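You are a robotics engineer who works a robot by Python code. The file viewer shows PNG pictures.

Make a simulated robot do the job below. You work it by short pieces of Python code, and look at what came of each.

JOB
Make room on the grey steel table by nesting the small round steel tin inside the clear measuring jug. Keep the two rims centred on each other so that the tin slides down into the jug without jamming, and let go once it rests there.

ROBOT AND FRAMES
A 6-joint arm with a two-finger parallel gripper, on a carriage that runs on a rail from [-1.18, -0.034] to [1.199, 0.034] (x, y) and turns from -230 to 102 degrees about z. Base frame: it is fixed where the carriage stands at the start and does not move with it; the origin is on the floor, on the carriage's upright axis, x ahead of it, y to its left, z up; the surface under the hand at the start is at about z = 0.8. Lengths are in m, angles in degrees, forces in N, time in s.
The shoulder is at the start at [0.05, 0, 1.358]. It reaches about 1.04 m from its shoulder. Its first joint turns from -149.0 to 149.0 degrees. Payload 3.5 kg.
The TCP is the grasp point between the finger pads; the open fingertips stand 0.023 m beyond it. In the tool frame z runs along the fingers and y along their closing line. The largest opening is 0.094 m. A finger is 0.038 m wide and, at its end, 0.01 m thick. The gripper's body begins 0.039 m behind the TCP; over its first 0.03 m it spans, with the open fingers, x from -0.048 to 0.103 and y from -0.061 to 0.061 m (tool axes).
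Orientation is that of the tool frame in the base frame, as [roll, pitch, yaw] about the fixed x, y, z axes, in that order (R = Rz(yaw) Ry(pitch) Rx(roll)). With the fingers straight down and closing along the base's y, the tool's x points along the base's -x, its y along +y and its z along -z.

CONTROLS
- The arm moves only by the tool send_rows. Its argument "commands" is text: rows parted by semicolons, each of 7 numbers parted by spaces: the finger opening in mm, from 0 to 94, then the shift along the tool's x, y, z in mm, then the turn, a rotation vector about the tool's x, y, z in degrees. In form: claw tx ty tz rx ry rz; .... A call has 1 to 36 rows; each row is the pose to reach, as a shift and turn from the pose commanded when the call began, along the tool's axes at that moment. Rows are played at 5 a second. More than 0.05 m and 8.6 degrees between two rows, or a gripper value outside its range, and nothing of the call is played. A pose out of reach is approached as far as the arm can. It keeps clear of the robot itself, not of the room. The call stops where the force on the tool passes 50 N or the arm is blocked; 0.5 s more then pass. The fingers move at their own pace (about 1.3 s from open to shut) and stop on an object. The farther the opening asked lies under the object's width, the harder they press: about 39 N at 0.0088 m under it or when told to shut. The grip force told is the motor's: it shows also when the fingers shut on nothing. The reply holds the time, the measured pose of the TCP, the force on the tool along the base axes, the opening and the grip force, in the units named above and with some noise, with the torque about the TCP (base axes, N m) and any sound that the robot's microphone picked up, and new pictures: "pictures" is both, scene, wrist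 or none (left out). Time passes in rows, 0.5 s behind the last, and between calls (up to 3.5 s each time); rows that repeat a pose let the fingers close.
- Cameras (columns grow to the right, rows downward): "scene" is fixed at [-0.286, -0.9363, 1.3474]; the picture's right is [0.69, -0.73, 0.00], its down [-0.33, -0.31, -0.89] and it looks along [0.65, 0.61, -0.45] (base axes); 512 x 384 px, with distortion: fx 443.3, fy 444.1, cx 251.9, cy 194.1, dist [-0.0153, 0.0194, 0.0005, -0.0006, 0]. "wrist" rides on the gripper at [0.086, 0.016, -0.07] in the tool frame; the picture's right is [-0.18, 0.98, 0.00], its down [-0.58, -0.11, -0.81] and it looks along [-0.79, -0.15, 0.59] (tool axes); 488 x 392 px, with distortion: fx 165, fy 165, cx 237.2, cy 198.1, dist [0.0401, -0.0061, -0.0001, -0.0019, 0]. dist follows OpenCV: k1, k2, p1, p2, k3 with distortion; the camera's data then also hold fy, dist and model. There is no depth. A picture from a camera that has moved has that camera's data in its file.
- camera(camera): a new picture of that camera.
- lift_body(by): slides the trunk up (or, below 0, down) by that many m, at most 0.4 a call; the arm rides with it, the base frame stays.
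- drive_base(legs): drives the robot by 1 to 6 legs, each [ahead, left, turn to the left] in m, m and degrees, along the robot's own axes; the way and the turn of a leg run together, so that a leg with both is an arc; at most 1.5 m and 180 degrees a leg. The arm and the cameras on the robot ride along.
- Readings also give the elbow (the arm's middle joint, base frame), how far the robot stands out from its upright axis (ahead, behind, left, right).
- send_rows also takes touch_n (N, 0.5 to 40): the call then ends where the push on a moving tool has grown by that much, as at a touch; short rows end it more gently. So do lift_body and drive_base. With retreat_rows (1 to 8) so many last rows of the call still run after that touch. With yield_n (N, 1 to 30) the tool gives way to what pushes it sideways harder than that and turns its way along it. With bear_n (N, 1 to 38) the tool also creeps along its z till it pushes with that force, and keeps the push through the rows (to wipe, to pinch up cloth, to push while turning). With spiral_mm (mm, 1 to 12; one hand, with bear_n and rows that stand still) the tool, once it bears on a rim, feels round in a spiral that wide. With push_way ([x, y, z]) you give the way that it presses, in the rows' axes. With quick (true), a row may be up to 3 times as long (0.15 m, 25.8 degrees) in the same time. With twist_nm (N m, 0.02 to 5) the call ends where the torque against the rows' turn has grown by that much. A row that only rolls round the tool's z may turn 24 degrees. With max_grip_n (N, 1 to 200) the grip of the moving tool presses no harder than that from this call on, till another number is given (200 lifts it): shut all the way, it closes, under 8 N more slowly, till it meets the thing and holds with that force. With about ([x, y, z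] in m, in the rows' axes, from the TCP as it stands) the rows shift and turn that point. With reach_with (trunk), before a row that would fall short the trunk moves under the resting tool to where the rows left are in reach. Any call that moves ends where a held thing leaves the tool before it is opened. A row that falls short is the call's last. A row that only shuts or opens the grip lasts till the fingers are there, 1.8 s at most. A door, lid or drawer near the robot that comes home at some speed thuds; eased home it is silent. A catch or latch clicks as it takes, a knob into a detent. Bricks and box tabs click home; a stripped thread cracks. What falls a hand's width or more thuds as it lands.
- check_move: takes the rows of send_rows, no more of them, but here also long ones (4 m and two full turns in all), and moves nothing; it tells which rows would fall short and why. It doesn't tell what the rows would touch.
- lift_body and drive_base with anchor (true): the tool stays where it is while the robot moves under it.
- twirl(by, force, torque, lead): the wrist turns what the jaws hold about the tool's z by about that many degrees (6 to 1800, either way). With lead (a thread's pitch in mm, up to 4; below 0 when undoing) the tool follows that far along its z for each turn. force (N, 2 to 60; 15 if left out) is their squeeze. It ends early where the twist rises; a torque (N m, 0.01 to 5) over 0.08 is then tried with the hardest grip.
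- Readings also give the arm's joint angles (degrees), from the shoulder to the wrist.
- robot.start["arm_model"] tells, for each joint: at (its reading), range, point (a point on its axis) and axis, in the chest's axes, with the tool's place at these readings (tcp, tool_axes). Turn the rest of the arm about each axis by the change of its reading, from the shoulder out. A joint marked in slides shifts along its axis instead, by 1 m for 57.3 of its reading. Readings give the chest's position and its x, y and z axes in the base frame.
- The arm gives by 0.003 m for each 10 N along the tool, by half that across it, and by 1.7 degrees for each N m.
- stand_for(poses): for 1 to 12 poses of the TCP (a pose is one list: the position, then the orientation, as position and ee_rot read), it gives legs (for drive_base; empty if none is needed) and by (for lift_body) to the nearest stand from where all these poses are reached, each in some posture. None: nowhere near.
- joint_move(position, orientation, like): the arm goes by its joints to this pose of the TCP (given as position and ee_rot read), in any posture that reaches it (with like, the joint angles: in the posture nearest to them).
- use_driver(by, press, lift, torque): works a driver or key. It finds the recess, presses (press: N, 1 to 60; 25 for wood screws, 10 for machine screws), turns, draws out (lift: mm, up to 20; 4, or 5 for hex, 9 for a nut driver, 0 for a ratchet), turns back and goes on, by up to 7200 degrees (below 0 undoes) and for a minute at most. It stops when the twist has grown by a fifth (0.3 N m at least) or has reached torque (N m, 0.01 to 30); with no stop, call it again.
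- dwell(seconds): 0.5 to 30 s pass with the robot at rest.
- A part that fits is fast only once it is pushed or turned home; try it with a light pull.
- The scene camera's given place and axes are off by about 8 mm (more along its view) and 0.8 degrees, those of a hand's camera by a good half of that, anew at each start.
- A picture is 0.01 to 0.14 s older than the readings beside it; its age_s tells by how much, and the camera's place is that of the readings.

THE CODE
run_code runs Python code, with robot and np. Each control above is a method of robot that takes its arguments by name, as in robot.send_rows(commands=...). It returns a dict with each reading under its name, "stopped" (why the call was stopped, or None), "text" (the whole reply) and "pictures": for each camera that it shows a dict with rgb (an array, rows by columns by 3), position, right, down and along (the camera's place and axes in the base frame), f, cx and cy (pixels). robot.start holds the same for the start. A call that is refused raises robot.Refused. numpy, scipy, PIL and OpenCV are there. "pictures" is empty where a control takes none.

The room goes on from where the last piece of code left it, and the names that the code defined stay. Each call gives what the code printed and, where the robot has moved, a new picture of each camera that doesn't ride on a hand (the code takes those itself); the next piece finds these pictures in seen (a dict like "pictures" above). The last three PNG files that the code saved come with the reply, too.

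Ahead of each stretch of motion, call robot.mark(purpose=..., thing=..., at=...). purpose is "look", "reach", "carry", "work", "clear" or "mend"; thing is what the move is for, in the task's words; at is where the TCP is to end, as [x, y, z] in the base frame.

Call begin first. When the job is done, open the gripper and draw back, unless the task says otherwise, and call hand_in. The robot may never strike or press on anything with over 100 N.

Request:
begin()

```text
The code runs in /workdir/runs/start0.
clock: 0.0
position: [0.0699, -0.5315, 1.1845]
ee_rot: [179.9, 0.1, -180.0]
ft_force: [0.1, -0.9, 0.5]
torque: [0.0, -0.05, 0.04]
gripper_width: 0.094
gripper_force: 0.1
joint angles: [87.9, 0.0, 3.8, 3.8, 0.0, -90.0, -87.8]
elbow: [0.0673, -0.4326, 1.3577]
trunk travel left (down, up): [-0.883, 0.087]
robot x, y, heading: [-0.0007, -0.0003, -0.0]
stands out: [1.412, 1.394, 0.223, 0.594]
chest position: [0.0009, 0.0008, 1.3582]
chest axes: [[1.0, 0.0, 0.0], [0.0, 1.0, 0.0], [0.0, 0.0, 1.0]]
at 0 s; pictures: scene
```

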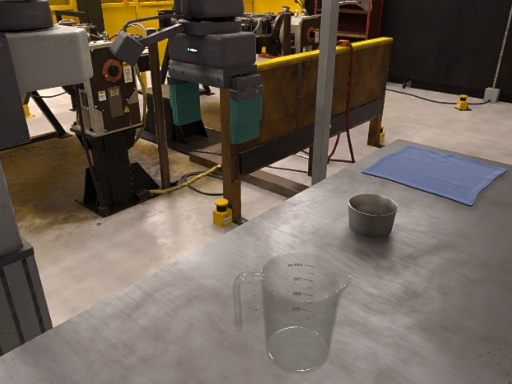

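```python
from PIL import Image
import cv2
print(robot.start.keys())
print(robot.start['text'])
print(robot.start['arm_model'])
s=robot.camera(camera='scene'); w=robot.camera(camera='wrist')
S=s['pictures']['scene']; W=w['pictures']['wrist']
print({k:v for k,v in S.items() if k!='rgb'})
print({k:v for k,v in W.items() if k!='rgb'})
Image.fromarray(S['rgb']).resize((1536,1152),Image.LANCZOS).save('s.png')
Image.fromarray(W['rgb']).resize((1464,1176),Image.LANCZOS).save('w.png')
```

```text
dict_keys(['stopped', 'text', 'clock', 'position', 'ee_rot', 'ft_force', 'torque', 'gripper_width', 'gripper_force', 'joint angles', 'elbow', 'trunk travel left (down, up)', 'robot x, y, heading', 'stands out', 'chest position', 'chest axes', 'pictures', 'arm_model'])
clock: 0.0
position: [0.0699, -0.5315, 1.1845]
ee_rot: [179.9, 0.1, -180.0]
ft_force: [0.1, -0.9, 0.5]
torque: [0.0, -0.05, 0.04]
gripper_width: 0.094
gripper_force: 0.1
joint angles: [87.9, 0.0, 3.8, 3.8, 0.0, -90.0, -87.8]
elbow: [0.0673, -0.4326, 1.3577]
trunk travel left (down, up): [-0.883, 0.087]
robot x, y, heading: [-0.0007, -0.0003, -0.0]
stands out: [1.412, 1.394, 0.223, 0.594]
chest position: [0.0009, 0.0008, 1.3582]
chest axes: [[1.0, 0.0, 0.0], [0.0, 1.0, 0.0], [0.0, 0.0, 1.0]]
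{'at': [87.85, 0.0, 3.81, 3.81, -0.01, -90.0, -87.85], 'range': [[-147.0, 147.0], [0.0, 0.0], [0.0, 14.0], [0.0, 14.0], [-164.0, 164.0], [-115.0, 115.0], [-172.0, 172.0]], 'point': [[0.05, 0.0, -0.11], [0.05, 0.0, 0.0], [0.063, -0.3463, 0.0], [0.0662, -0.4327, 0.0], [0.0662, -0.4327, 0.0], [0.07, -0.5326, 0.0], [0.07, -0.5326, -0.065]], 'axis': [[0.0, 0.0, -1.0], [0.0, 0.0, 0.0], [0.0375, -0.9993, 0.0], [0.0375, -0.9993, 0.0], [0.0375, -0.9993, 0.0], [-0.9993, -0.0375, 0.0001], [-0.0001, 0.0, -1.0]], 'slides': [False, False, True, True, False, False, False], 'tcp': [0.07, -0.5326, -0.172], 'tool_axes': [[-1.0, 0.0001, 0.0001], [0.0001, 1.0, 0.0], [-0.0001, 0.0, -1.0]]}
{'position': array([-0.286 , -0.9363,  1.3474]), 'right': array([ 0.685 , -0.7285,  0.    ]), 'down': array([-0.3254, -0.3059, -0.8947]), 'along': array([ 0.6518,  0.6129, -0.4466]), 'f': 443.3, 'cx': 251.9, 'cy': 194.1, 'fy': 444.1, 'dist': array([-0.0153,  0.0194,  0.0005, -0.0006,  0.    ]), 'model': 'radial', 'age_s': 0.035}
{'position': array([-0.0155, -0.5166,  1.2551]), 'right': array([ 0.1855,  0.9826, -0.    ]), 'down': array([ 0.5814, -0.1098,  0.8062]), 'along': array([ 0.7921, -0.1496, -0.5917]), 'f': 165.0, 'cx': 237.2, 'cy': 198.1, 'fy': 165.0, 'dist': array([ 0.0401, -0.0061, -0.0001, -0.0019,  0.    ]), 'model': 'radial', 'age_s': 0.029}
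at 0 s; pictures: s.png, w.png
```

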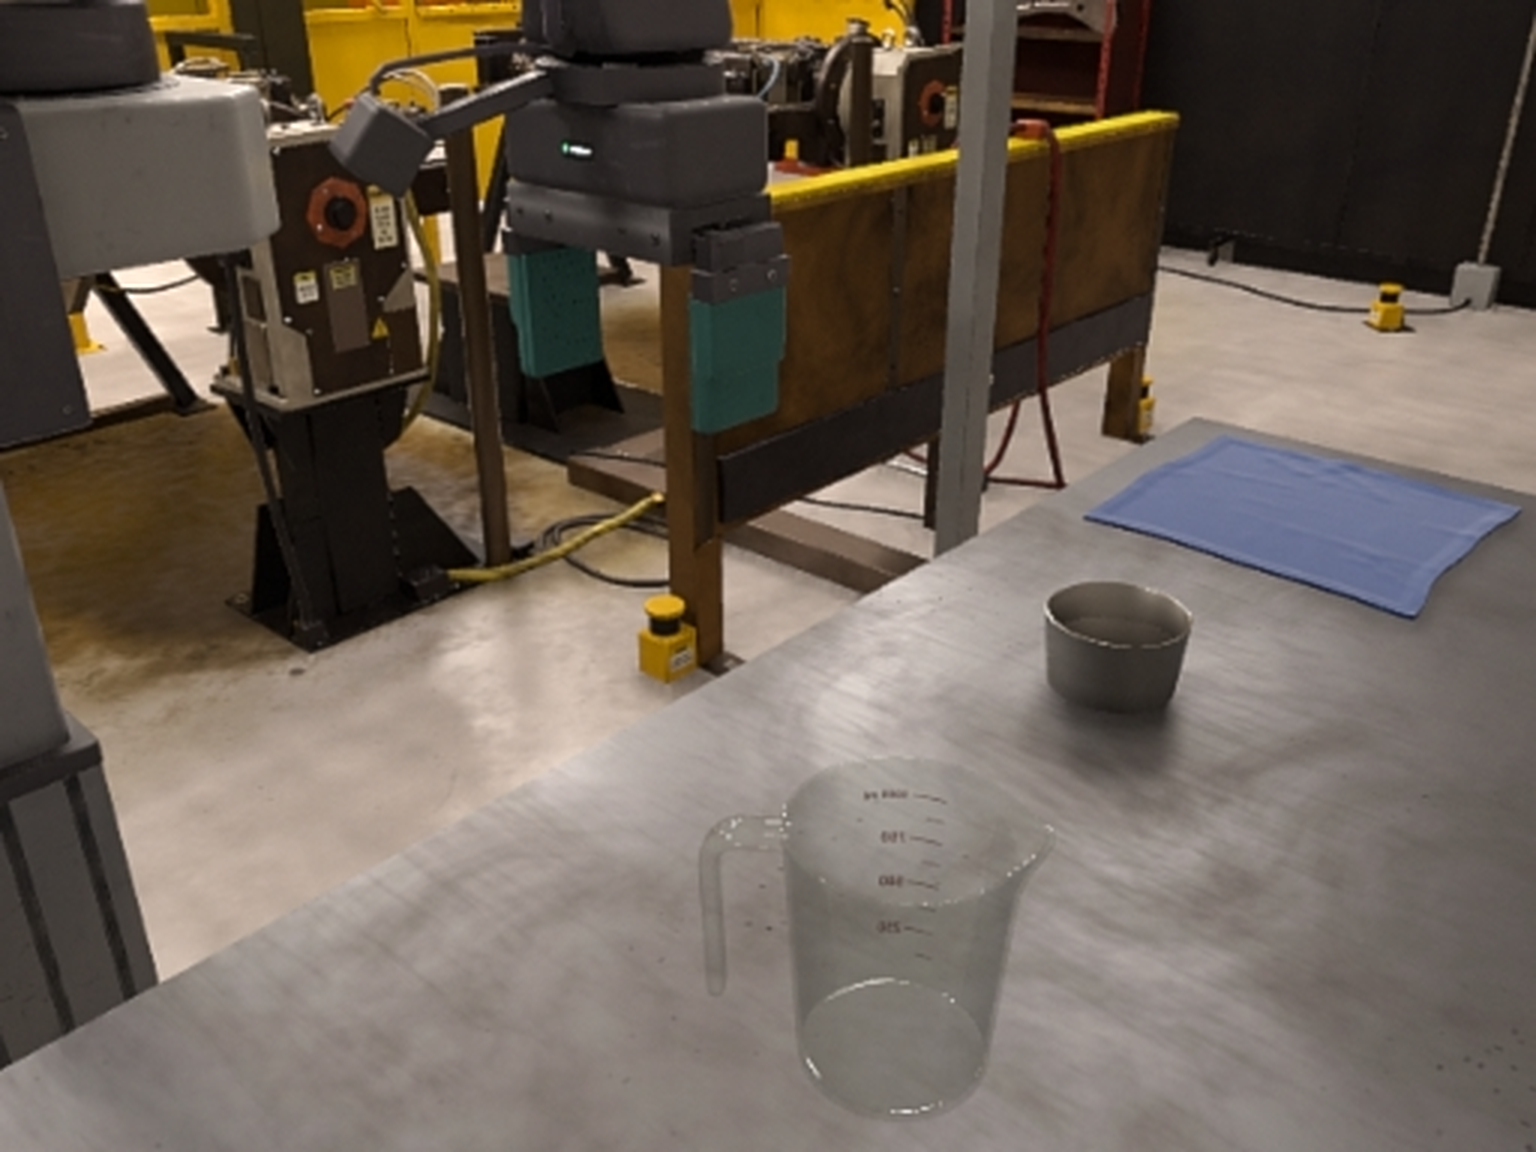

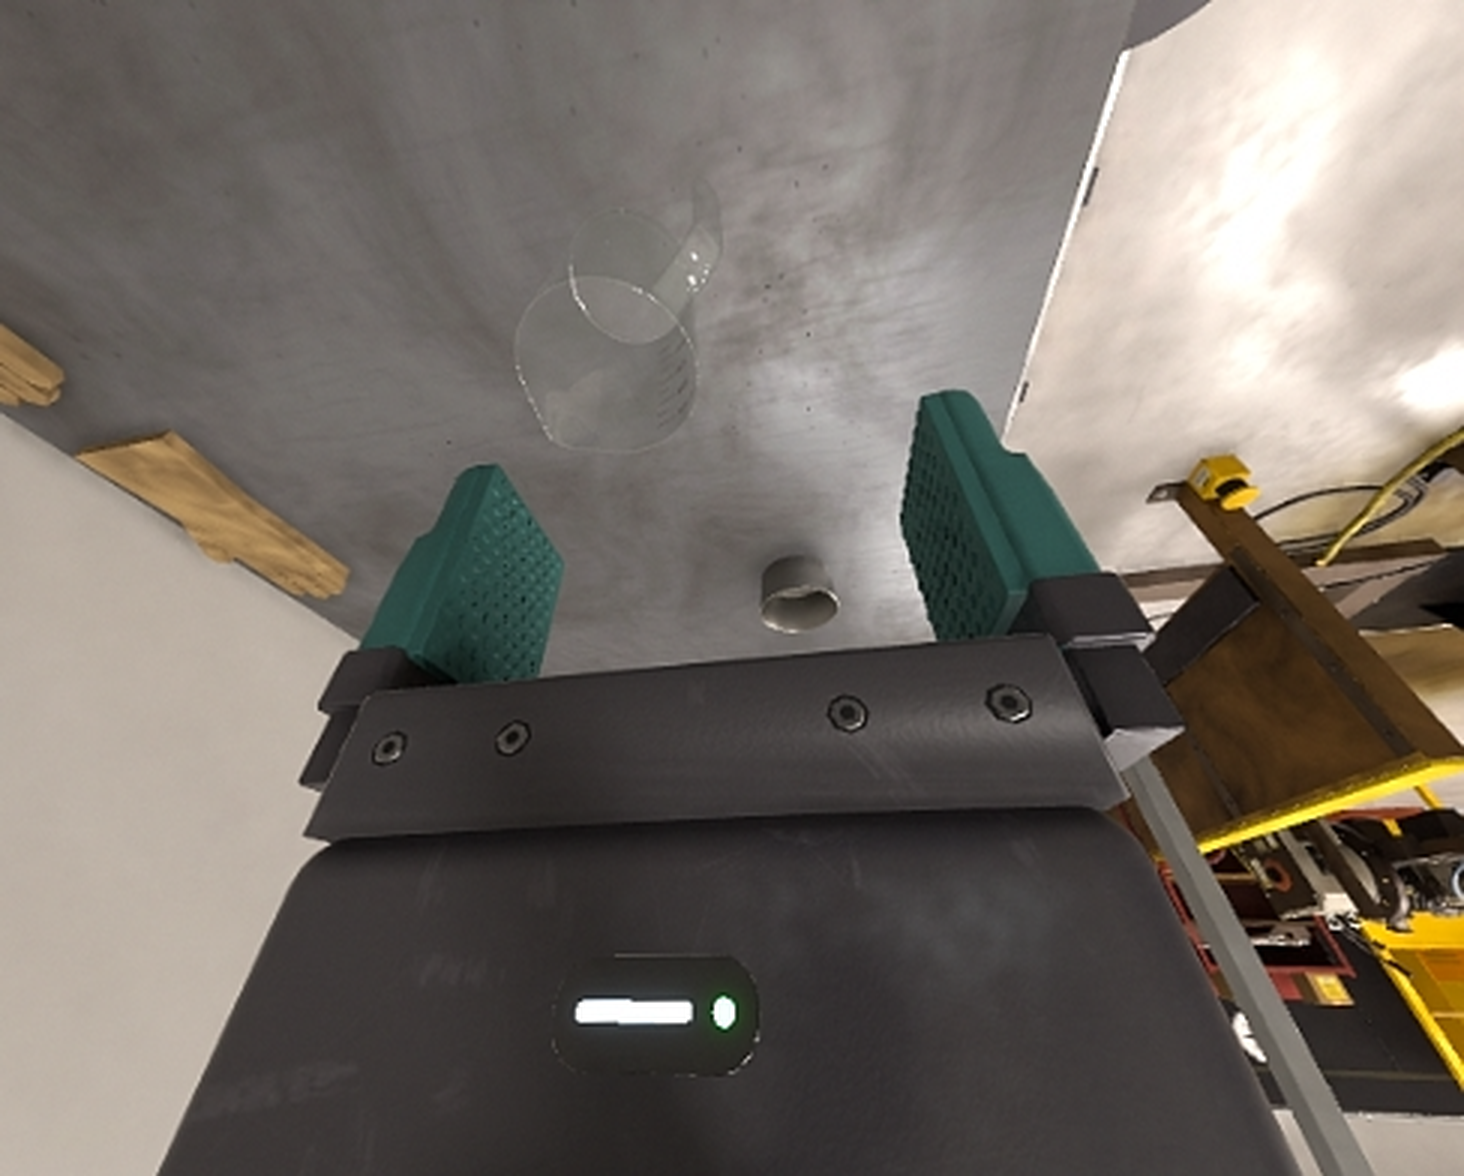

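```python
def avg(cam,n=8):
    L=[robot.camera(camera=cam)['pictures'][cam] for _ in range(n)]
    P=dict(L[-1]); P['rgb']=np.mean([l['rgb'].astype(float) for l in L],0)
    P['position']=np.mean([l['position'] for l in L],0)
    for k in ('right','down','along'): P[k]=np.mean([l[k] for l in L],0)
    return P
S0=avg('scene'); W0=avg('wrist')
def KD(P): return np.array([[P['f'],0,P['cx']],[0,P.get('fy',P['f']),P['cy']],[0,0,1.]]), np.array(P['dist'],float)
def RC(P):
    R=np.array([P['right'],P['down'],P['along']],float); u,_,vt=np.linalg.svd(R); return u@vt
def proj(P,X):
    X=np.atleast_2d(X).astype(float); K,D=KD(P)
    c=(X-P['position'])@RC(P).T
    return cv2.projectPoints(c.reshape(-1,1,3),np.zeros(3),np.zeros(3),K,D)[0].reshape(-1,2)
def ray(P,uv):
    K,D=KD(P); uv=np.atleast_2d(uv).astype(float)
    n=cv2.undistortPointsIter(uv.reshape(-1,1,2),K,D,None,None,(3,100,1e-9)).reshape(-1,2)
    d=np.c_[n,np.ones(len(n))]@RC(P); return d/np.linalg.norm(d,axis=1)[:,None]
def onz(P,uv,z):
    d=ray(P,uv); t=(z-P['position'][2])/d[:,2]; return P['position']+d*t[:,None]
from PIL import ImageDraw
def crop(P,box,k,name,lo=None,hi=None,curves=(),grid=10):
    x0,y0,x1,y1=box
    a=P['rgb'][y0:y1,x0:x1].astype(float)
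    if lo is None: lo,hi=np.percentile(a,0.5),np.percentile(a,99.7)
    a=np.clip((a-lo)/(hi-lo),0,1)*255
    im=Image.fromarray(a.astype(np.uint8)).resize(((x1-x0)*k,(y1-y0)*k),Image.BICUBIC)
    d=ImageDraw.Draw(im)
    if grid:
        for x in range(-(-x0//grid)*grid,x1,grid):
            X=(x-x0+.5)*k; d.line([X,0,X,8],fill='yellow'); d.text((X+2,8),str(x),fill='yellow')
        for y in range(-(-y0//grid)*grid,y1,grid):
            Y=(y-y0+.5)*k; d.line([0,Y,8,Y],fill='yellow'); d.text((10,Y-4),str(y),fill='yellow')
    for c,col in curves:
        for u,v in c:
            X=(u-x0+.5)*k;Y=(v-y0+.5)*k; d.ellipse([X-1.2,Y-1.2,X+1.2,Y+1.2],fill=col)
    im.save(name)
crop(S0,(220,240,370,384),8,'a.png')
crop(S0,(335,182,410,247),16,'b.png')
crop(W0,(160,50,290,220),8,'c.png')
```

```text
at 0 s; pictures: a.png, b.png, c.png
```

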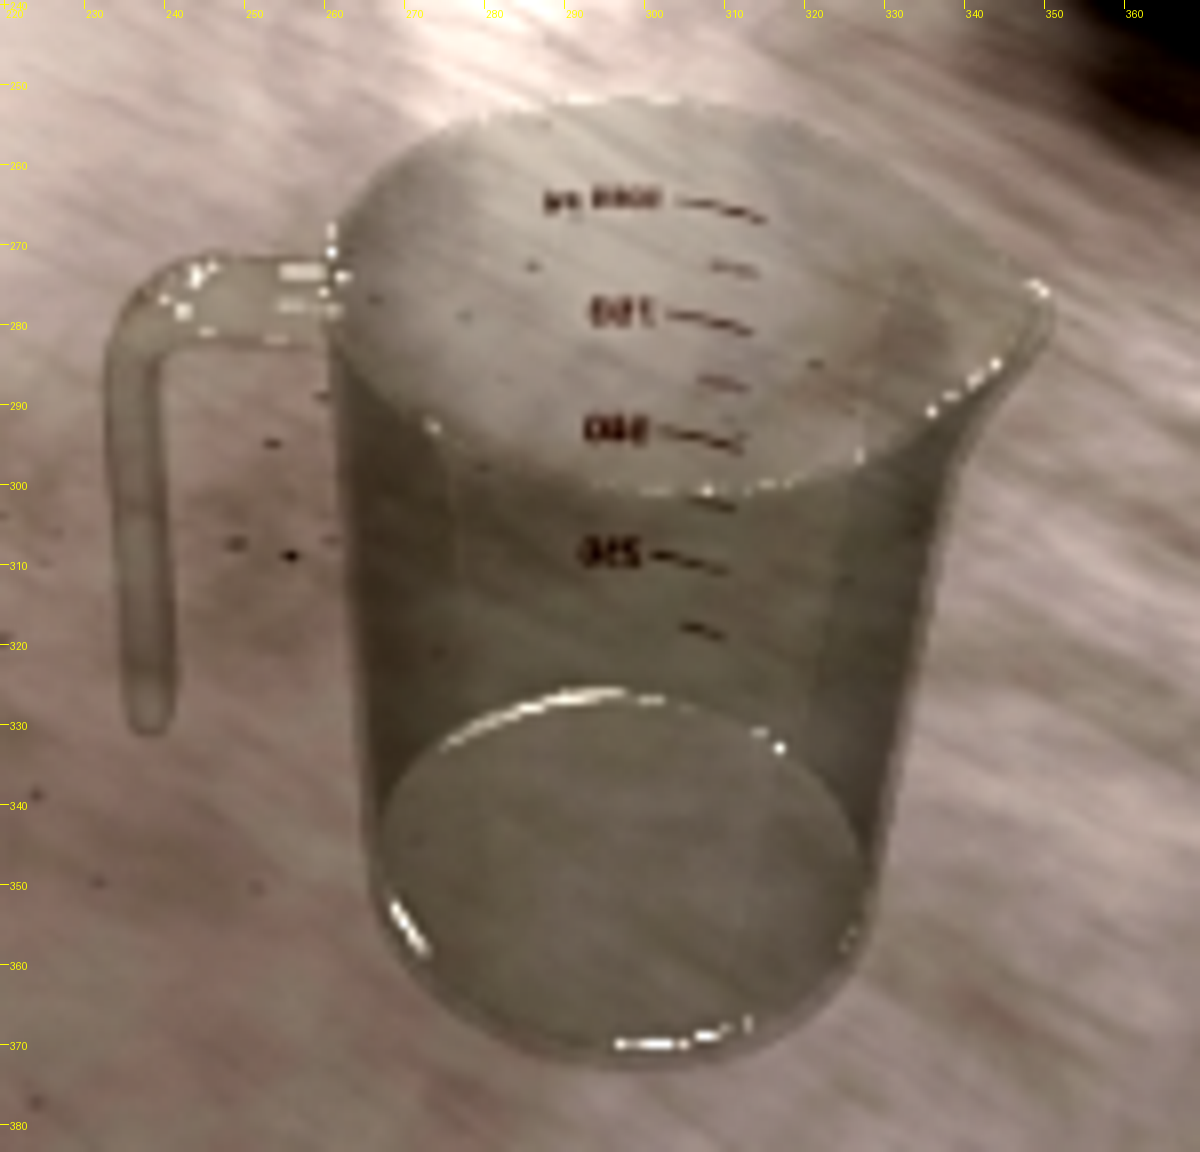

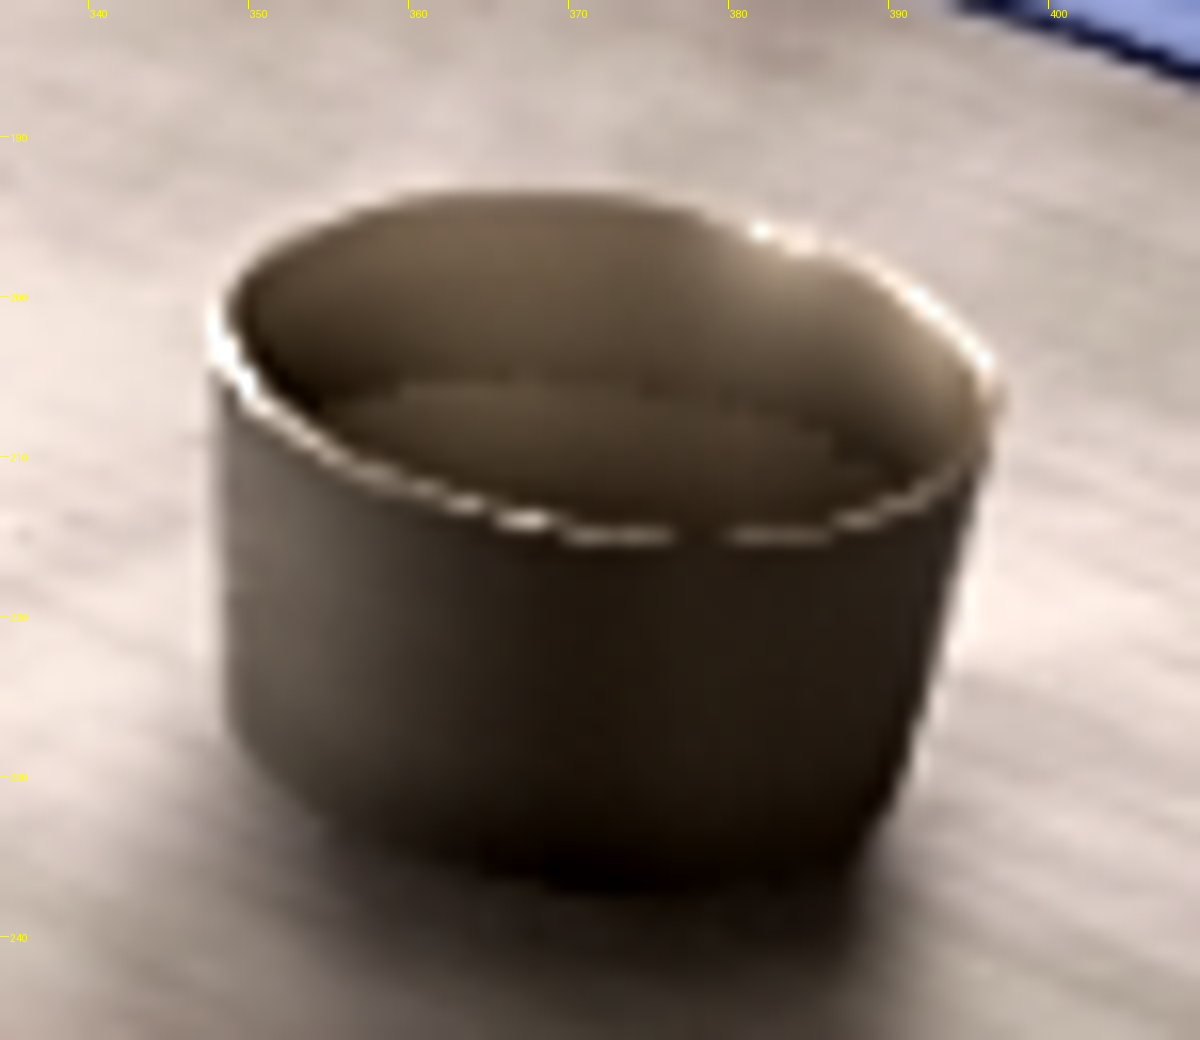

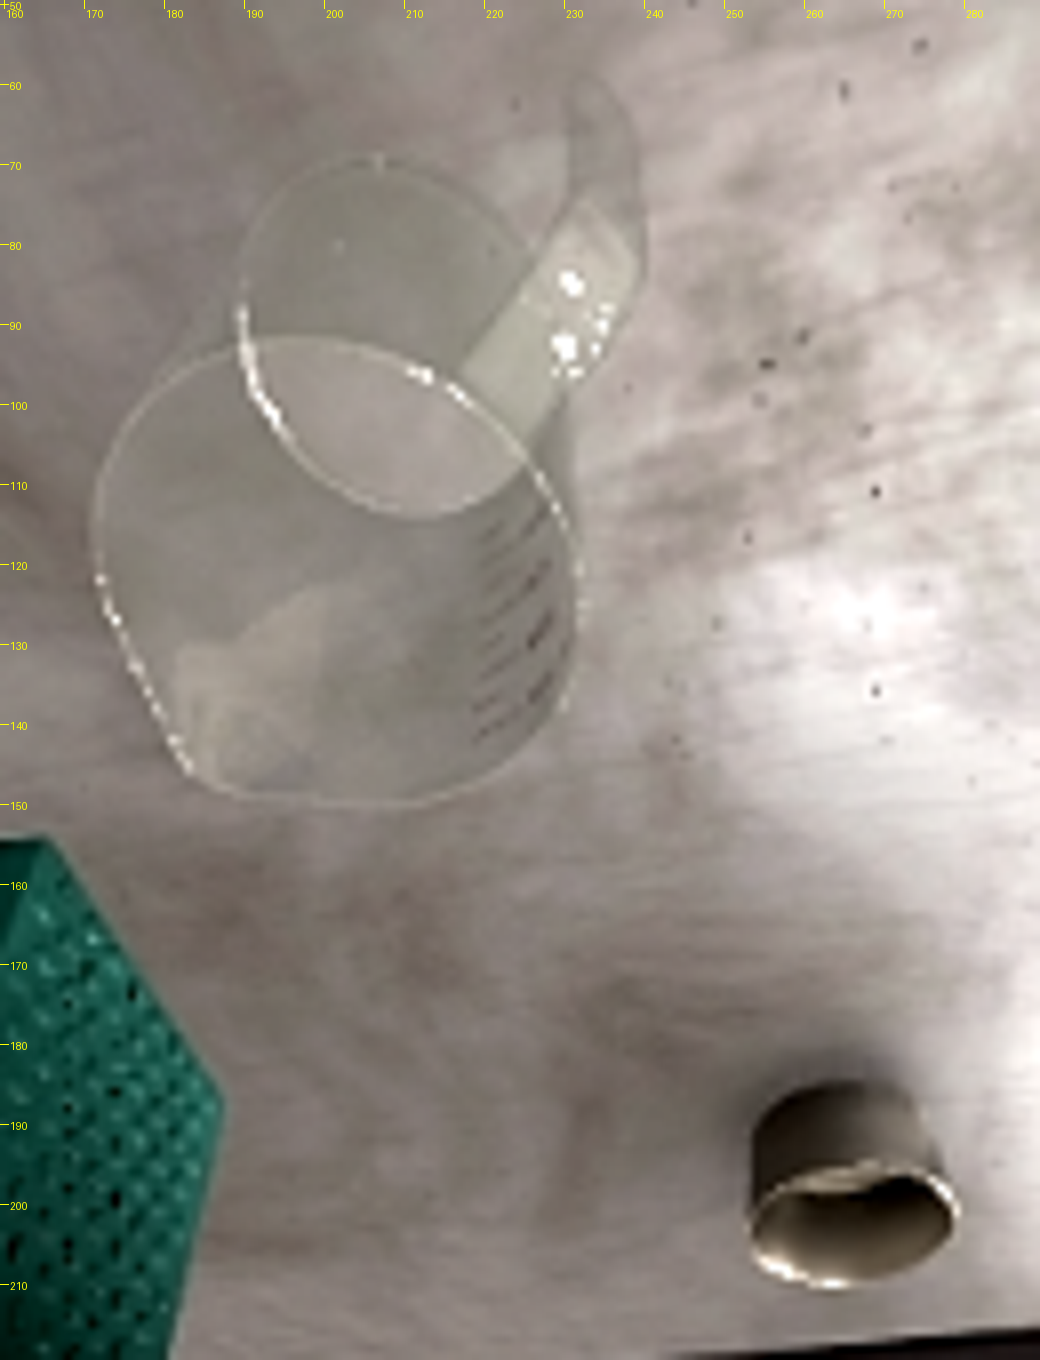

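```python
from scipy.optimize import least_squares
from scipy.spatial.transform import Rotation as Rot
def px(pts,box,k): return np.array(pts,float)/k+np.array(box[:2])-.5
A=(220,240);B=(335,182);C=(160,50)
jr_s=px([(332,232),(370,175),(430,135),(500,112),(580,100),(660,99),(740,107),(810,124),(333,320),(370,380),(433,428),(520,466),(610,487),(708,490),(790,482)],A,8)
jb_s=px([(445,745),(500,717),(560,699),(610,692),(655,699),(760,732),(780,748),(835,800),(866,870),(850,940),(750,1023),(705,1036),(660,1044),(620,1044),(425,950),(395,905),(380,850),(400,790)],A,8)
tr_s=px([(215,325),(225,355),(255,400),(310,440),(380,475),(465,503),(525,519),(620,536),(780,537),(860,519),(920,497),(975,455),(997,400),(985,360),(915,295),(800,243),(760,230),(650,195),(540,184),(430,188),(330,212),(255,255)],B,16)
jr_w=px([(100,580),(93,520),(110,450),(160,385),(220,350),(300,337),(360,348),(420,374),(460,394),(520,455),(557,507),(580,570),(580,640),(562,705),(520,755),(470,785)],C,8)
jb_w=px([(242,315),(247,355),(255,385),(272,415),(310,468),(360,503),(420,517),(480,502),(520,470),(530,250),(490,205),(440,172),(380,158),(320,170),(270,210),(248,260)],C,8)
tr_w=px([(752,1240),(770,1268),(795,1277),(835,1283),(890,1275),(935,1250),(957,1212),(940,1185),(900,1168),(860,1168),(800,1183),(765,1210)],C,8)
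def cres(P,uv,c):
    X=onz(P,uv,c[2]); return (np.hypot(X[:,0]-c[0],X[:,1]-c[1])-c[3])*1000
def fitc(obs,x0):
    r=least_squares(lambda c:np.concatenate([cres(P,uv,c) for P,uv in obs]),x0); return r.x,np.std(r.fun)
print('jug rim',fitc([(S0,jr_s),(W0,jr_w)],[.1,-.6,.95,.06]))
print('jug bottom',fitc([(S0,jb_s),(W0,jb_w)],[.1,-.6,.8,.05]))
print('tin rim',fitc([(S0,tr_s),(W0,tr_w)],[.5,-.5,.85,.05]))
for nm,P,uv,zs in (('jr s',S0,jr_s,(.93,.95,.97)),('jr w',W0,jr_w,(.93,.95,.97)),('jb s',S0,jb_s,(.79,.8,.81)),('jb w',W0,jb_w,(.79,.8,.81)),('tr s',S0,tr_s,(.85,.86,.87)),('tr w',W0,tr_w,(.85,.86,.87))):
    for z in zs:
        r=least_squares(lambda c:cres(P,uv,[c[0],c[1],z,c[2]]),[*onz(P,uv,z).mean(0)[:2],.05]); print(nm,z,r.x.round(4),np.std(r.fun).round(2))
```

```text
jug rim (array([ 0.15138561, -0.61872435,  0.94666537,  0.05945326]), np.float64(2.3947468655917876))
jug bottom (array([ 0.15535383, -0.61918728,  0.79732327,  0.04865439]), np.float64(2.6993047430851114))
tin rim (array([ 0.58278862, -0.5051947 ,  0.85779739,  0.05506654]), np.float64(4.857964663165275))
jr s 0.93 [ 0.173  -0.6087  0.0629] 0.71
jr s 0.95 [ 0.151  -0.6244  0.0599] 0.67
jr s 0.97 [ 0.1291 -0.6401  0.0569] 0.64
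jr w 0.93 [ 0.1567 -0.6216  0.0611] 0.34
jr w 0.95 [ 0.1461 -0.6151  0.0573] 0.32
jr w 0.97 [ 0.1355 -0.6086  0.0536] 0.3
jb s 0.79 [ 0.1646 -0.6168  0.0488] 0.92
jb s 0.8 [ 0.1565 -0.6225  0.0479] 0.9
jb s 0.81 [ 0.1484 -0.6283  0.0471] 0.89
jb w 0.79 [ 0.155  -0.6188  0.0499] 0.48
jb w 0.8 [ 0.1513 -0.6166  0.0488] 0.47
jb w 0.81 [ 0.1477 -0.6144  0.0477] 0.46
tr s 0.85 [ 0.6011 -0.5     0.0567] 0.92
tr s 0.86 [ 0.5832 -0.5088  0.0556] 0.9
tr s 0.87 [ 0.5654 -0.5176  0.0544] 0.89
tr w 0.85 [ 0.586  -0.5027  0.0546] 1.45
tr w 0.86 [ 0.5711 -0.503   0.0533] 1.41
tr w 0.87 [ 0.5563 -0.5034  0.0519] 1.38
at 0 s; pictures: none, as the robot has not moved
```

```python
print(robot.check_move(commands="94 -505 28 0 0 0 0; 94 -505 28 100 0 0 0; 94 -505 28 230 0 0 0; 94 -505 28 330 0 0 0")['text'])
crop(S0,(100,0,280,155),7,'a.png')
crop(W0,(285,115,405,270),8,'b.png',lo=0,hi=160)
crop(W0,(90,140,200,290),8,'c.png',lo=0,hi=160)
```

```text
would fall short: row 2, 3, 4 (row 2: the arm can't take that pose from this posture; short by 0.1 m and 0.0 degrees; no clear posture reaches the last pose from here; with reach_with the robot looks for a place from which the rows are in reach)
at 0 s; pictures: scene, a.png, b.png, c.png
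```

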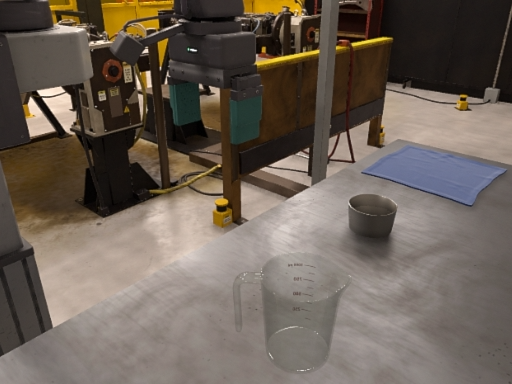

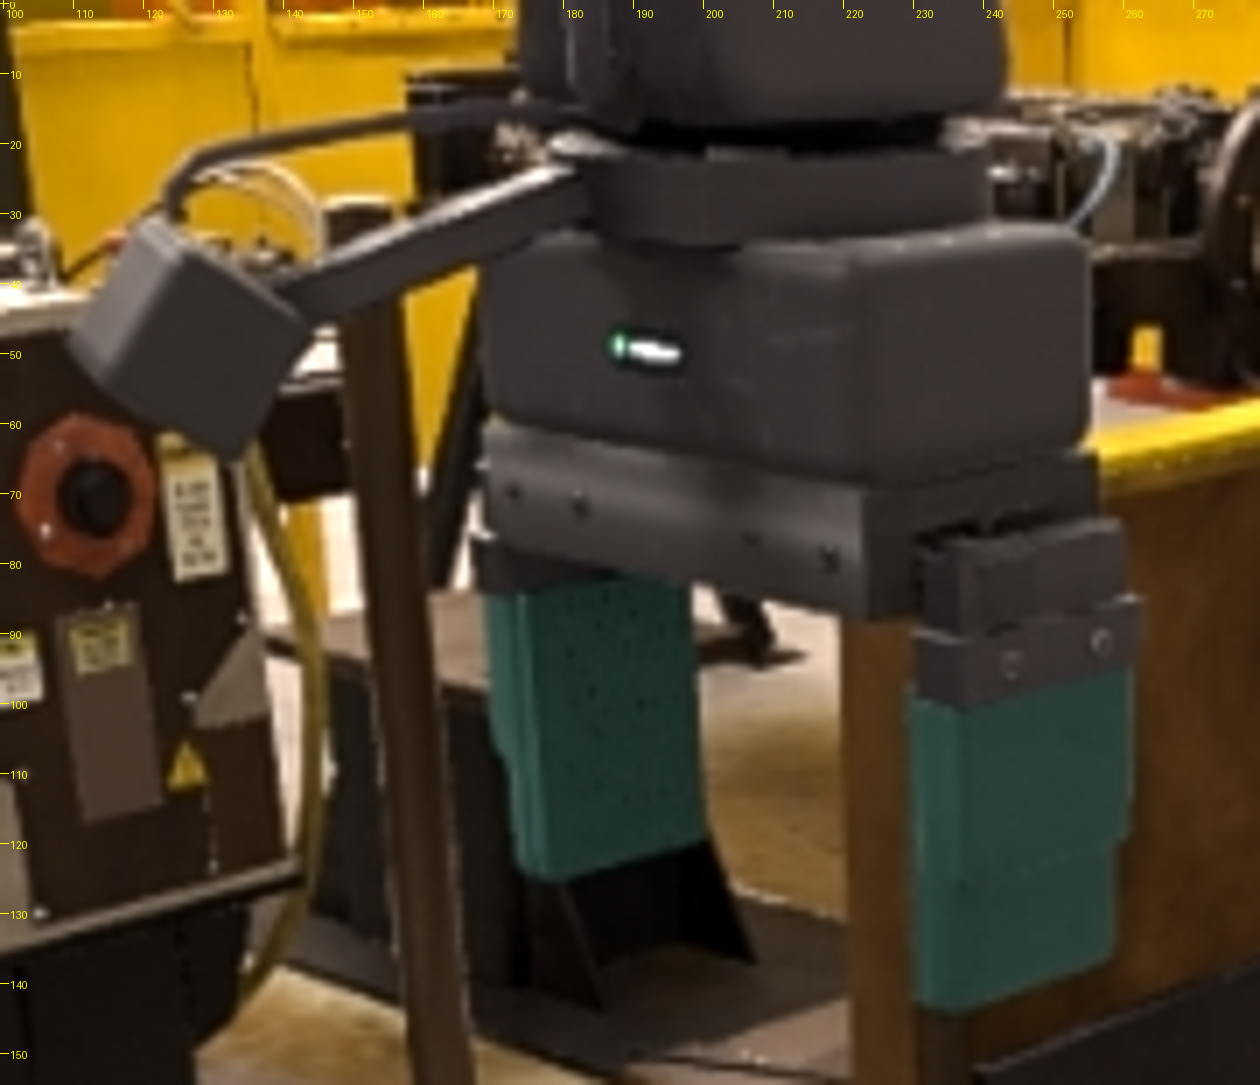

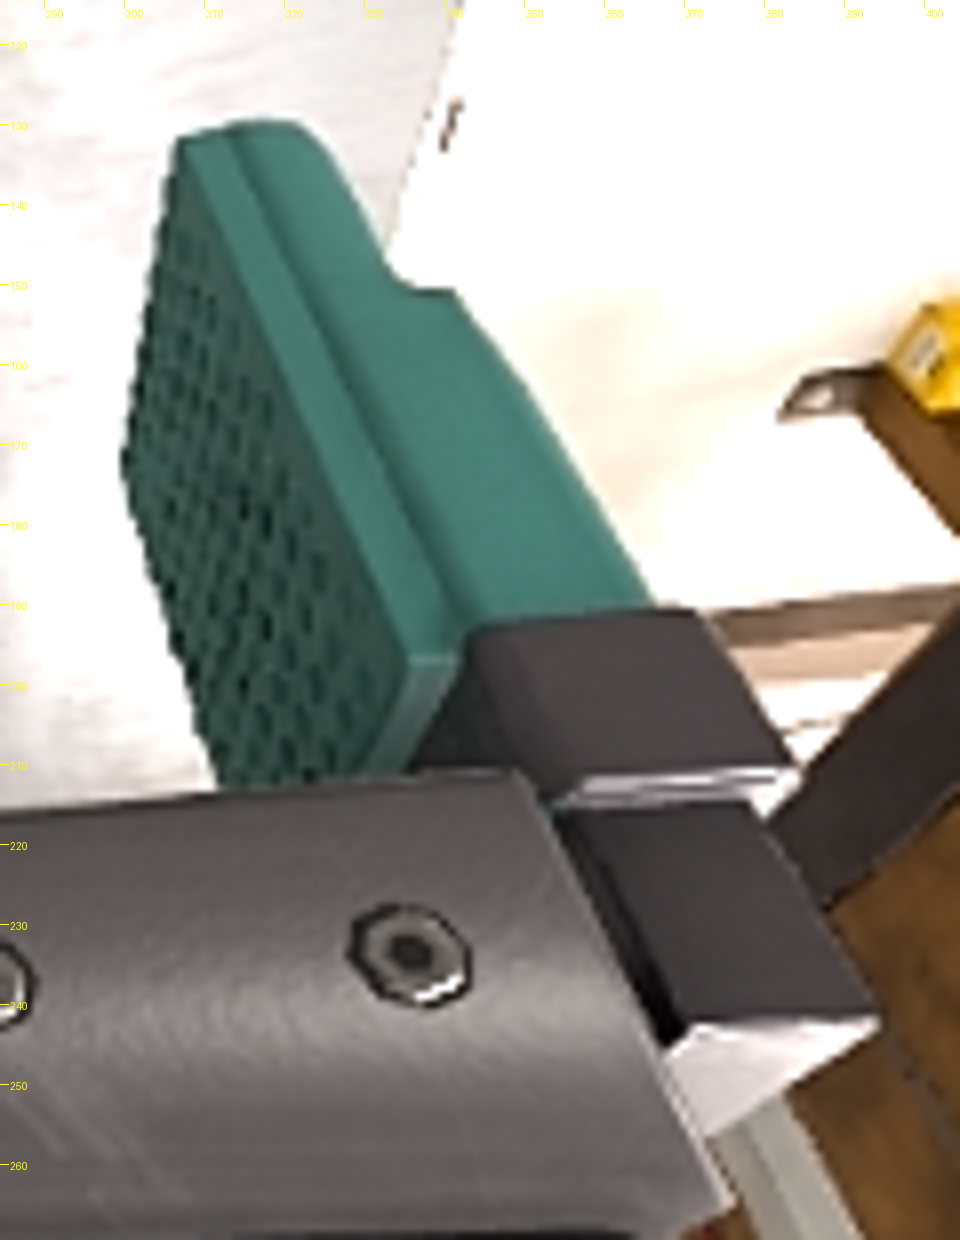

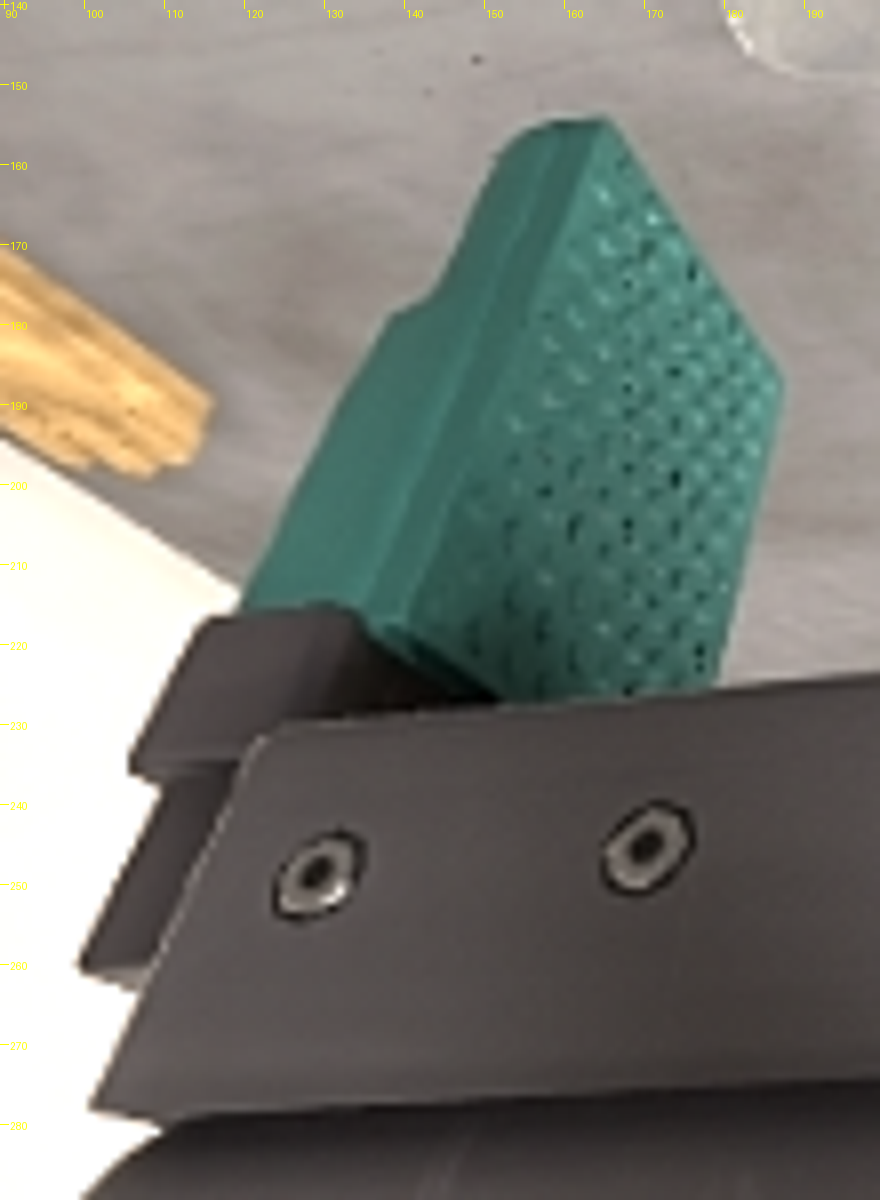

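```python
for dz in (10,20,30,40,50,60,80,-20,-40,-60):
    print(dz,robot.check_move(commands=f"94 -300 28 {dz} 0 0 0")['text'][:170])
print(w['text'])
def Rt(r): return Rot.from_euler('xyz',r['ee_rot'],degrees=True).as_matrix()
R0=np.diag([-1.,1,-1]); p0=np.array(w['position'])
def ontoolx(P,uv,x,p,R):
    o=R.T@(P['position']-p); d=ray(P,uv)@R; t=(x-o[0])/d[:,0]; return o+d*t[:,None]
pts=px([(178,140),(225,125),(300,122),(325,150),(390,272),(410,288),(455,290),(520,380),(650,605),(695,608),(800,770),(412,658),(462,655),(878,1022)],(285,115),8)
print((ontoolx(W0,pts,.019,p0,R0)*1000).round(1))
pts=px([(607,120),(540,122),(497,155),(440,290),(392,315),(335,410),(240,610),(200,620),(128,765),(400,622),(78,965)],(90,140),8)
print((ontoolx(W0,pts,.019,p0,R0)*1000).round(1))
print(W0['position']-p0, RC(W0))
```

```text
10 would fall short: row 1 (row 1: the arm can't take that pose from this posture; short by 0.217 m and 0.0 degrees; no clear posture reaches the last pose from here; with r
20 would fall short: row 1 (row 1: the arm can't take that pose from this posture; short by 0.259 m and 0.0 degrees; no clear posture reaches the last pose from here; with r
30 would fall short: row 1 (row 1: the arm can't take that pose from this posture; short by 0.281 m and 0.0 degrees; no clear posture reaches the last pose from here; with r
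40 would fall short: row 1 (row 1: the arm can't take that pose from this posture; short by 0.292 m and 0.0 degrees; no clear posture reaches the last pose from here; with r
50 would fall short: row 1 (row 1: the arm can't take that pose from this posture; short by 0.295 m and 0.0 degrees; the last pose is in reach with the trunk moved by -0.05 
60 would fall short: row 1 (row 1: the arm can't take that pose from this posture; short by 0.297 m and 0.0 degrees; no clear posture reaches the last pose from here; with r
80 would fall short: row 1 (row 1: the arm can't take that pose from this posture; short by 0.306 m and 0.0 degrees; no clear posture reaches the last pose from here; with r
-20 would fall short: row 1 (row 1: the arm can't take that pose from this posture; short by 0.281 m and 0.0 degrees; no clear posture reaches the last pose from here; with r
-40 would fall short: row 1 (row 1: the arm can't take that pose from this posture; short by 0.293 m and 0.0 degrees; no clear posture reaches the last pose from here; with r
-60 would fall short: row 1 (row 1: the arm can't take that pose from this posture; short by 0.297 m and 0.0 degrees; no clear posture reaches the last pose from here; with r
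taken
Traceback (most recent call last):
  File "code5", line 6, in <module>
    R0=np.diag([-1.,1,-1]); p0=np.array(w['position'])
                                        ~^^^^^^^^^^^^
KeyError: 'position'
at 0 s; pictures: scene
```

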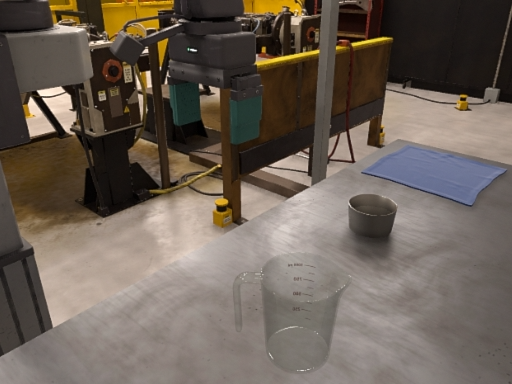

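```python
for dz in (2,5,10,20,30,-10,-30):
    print(dz,robot.check_move(commands=f"94 0 0 {dz} 0 0 0")['text'])
def Rt(r): return Rot.from_euler('xyz',r['ee_rot'],degrees=True).as_matrix()
R0=np.diag([-1.,1,-1]); p0=W0['position']-R0@np.array([.086,.016,-.07]); print(p0)
def ontoolx(P,uv,x,p,R):
    o=R.T@(P['position']-p); d=ray(P,uv)@R; t=(x-o[0])/d[:,0]; return o+d*t[:,None]
pts=px([(178,140),(225,125),(300,122),(325,150),(390,272),(410,288),(455,290),(520,380),(650,605),(695,608),(800,770),(412,658),(462,655),(878,1022)],(285,115),8)
print((ontoolx(W0,pts,.019,p0,R0)*1000).round(1))
pts=px([(607,120),(540,122),(497,155),(440,290),(392,315),(335,410),(240,610),(200,620),(128,765),(400,622),(78,965)],(90,140),8)
print((ontoolx(W0,pts,.019,p0,R0)*1000).round(1))
print(W0['position'], RC(W0))
```

```text
2 every row is in reach
5 would fall short: row 1 (row 1: the arm can't take that pose from this posture; short by 0.005 m and 0.0 degrees; no clear posture reaches the last pose from here; with reach_with the robot looks for a place from which the rows are in reach)
10 would fall short: row 1 (row 1: the arm can't take that pose from this posture; short by 0.01 m and 0.0 degrees; no clear posture reaches the last pose from here; with reach_with the robot looks for a place from which the rows are in reach)
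20 would fall short: row 1 (row 1: the arm can't take that pose from this posture; short by 0.02 m and 0.0 degrees; no clear posture reaches the last pose from here; with reach_with the robot looks for a place from which the rows are in reach)
30 would fall short: row 1 (row 1: the arm can't take that pose from this posture; short by 0.03 m and 0.0 degrees; no clear posture reaches the last pose from here; with reach_with the robot looks for a place from which the rows are in reach)
-10 would fall short: row 1 (row 1: the arm can't take that pose from this posture; short by 0.01 m and 0.0 degrees; no clear posture reaches the last pose from here; with reach_with the robot looks for a place from which the rows are in reach)
-30 would fall short: row 1 (row 1: the arm can't take that pose from this posture; short by 0.03 m and 0.0 degrees; no clear posture reaches the last pose from here; with reach_with the robot looks for a place from which the rows are in reach)
[ 0.0705 -0.5326  1.1851]
[[ 19.   47.9  25.5]
 [ 19.   51.6  26.4]
 [ 19.   56.7  25.1]
 [ 19.   57.3  21.2]
 [ 19.   57.3   6.6]
 [ 19.   58.    4.7]
 [ 19.   60.5   3.9]
 [ 19.   61.1  -5.2]
 [ 19.   60.9 -23.5]
 [ 19.   62.9 -24. ]
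 [ 19.   63.  -34.3]
 [ 19.   48.4 -25.3]
 [ 19.   50.9 -25.5]
 [ 19.   60.  -47.1]]
[[ 19.  -48.9  25.9]
 [ 19.  -55.8  27.1]
 [ 19.  -58.7  23.2]
 [ 19.  -58.3   6.6]
 [ 19.  -61.7   4.4]
 [ 19.  -62.7  -5.4]
 [ 19.  -62.4 -23. ]
 [ 19.  -65.2 -23.5]
 [ 19.  -64.9 -34.1]
 [ 19.  -49.6 -25.4]
 [ 19.  -61.3 -46.6]]
[-0.0155 -0.5166  1.2551] [[ 1.85544356e-01  9.82635890e-01 -2.42979322e-06]
 [ 5.81421848e-01 -1.09783883e-01  8.06161357e-01]
 [ 7.92162816e-01 -1.49580103e-01 -5.91695754e-01]]
at 0 s; pictures: scene
```

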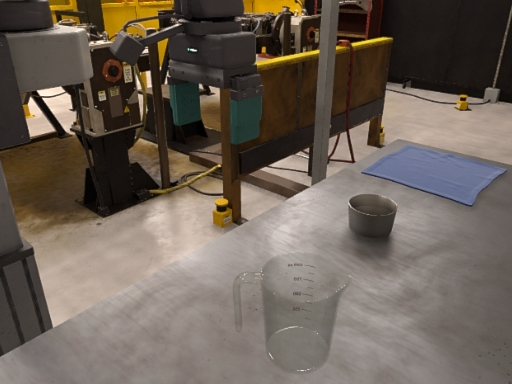

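```python
robot.mark(purpose='reach',thing='small round steel tin',at=[0.575,-0.503,0.87])
r=robot.lift_body(by=-0.13); print(r['text'])
W1=avg('wrist'); S1=avg('scene'); print(W1['position'],RC(W1))
crop(W1,(0,0,488,260),3,'a.png',lo=0,hi=255,grid=20)
crop(W1,(130,70,280,220),8,'b.png')
```

```text
clock: 1.8
position: [0.0708, -0.5315, 1.0552]
ee_rot: [179.9, 0.1, -180.0]
ft_force: [-0.1, -0.2, 0.2]
torque: [0.01, 0.01, 0.01]
gripper_width: 0.094
gripper_force: 0.1
joint angles: [87.8, 0.0, 3.8, 3.8, 0.0, -90.0, -87.8]
elbow: [0.066, -0.4335, 1.2279]
trunk travel left (down, up): [-0.753, 0.217]
robot x, y, heading: [-0.0007, -0.0003, -0.0]
stands out: [1.412, 1.393, 0.223, 0.593]
chest position: [-0.0001, -0.0003, 1.2269]
chest axes: [[1.0, 0.0, 0.0], [0.0, 1.0, 0.0001], [0.0, -0.0001, 1.0]]
[-0.0155 -0.5165  1.1249] [[ 1.85798138e-01  9.82587932e-01 -8.76976439e-05]
 [ 5.80945553e-01 -1.09779359e-01  8.06505274e-01]
 [ 7.92452722e-01 -1.49898126e-01 -5.91226890e-01]]
at 2 s; pictures: scene, a.png, b.png
```

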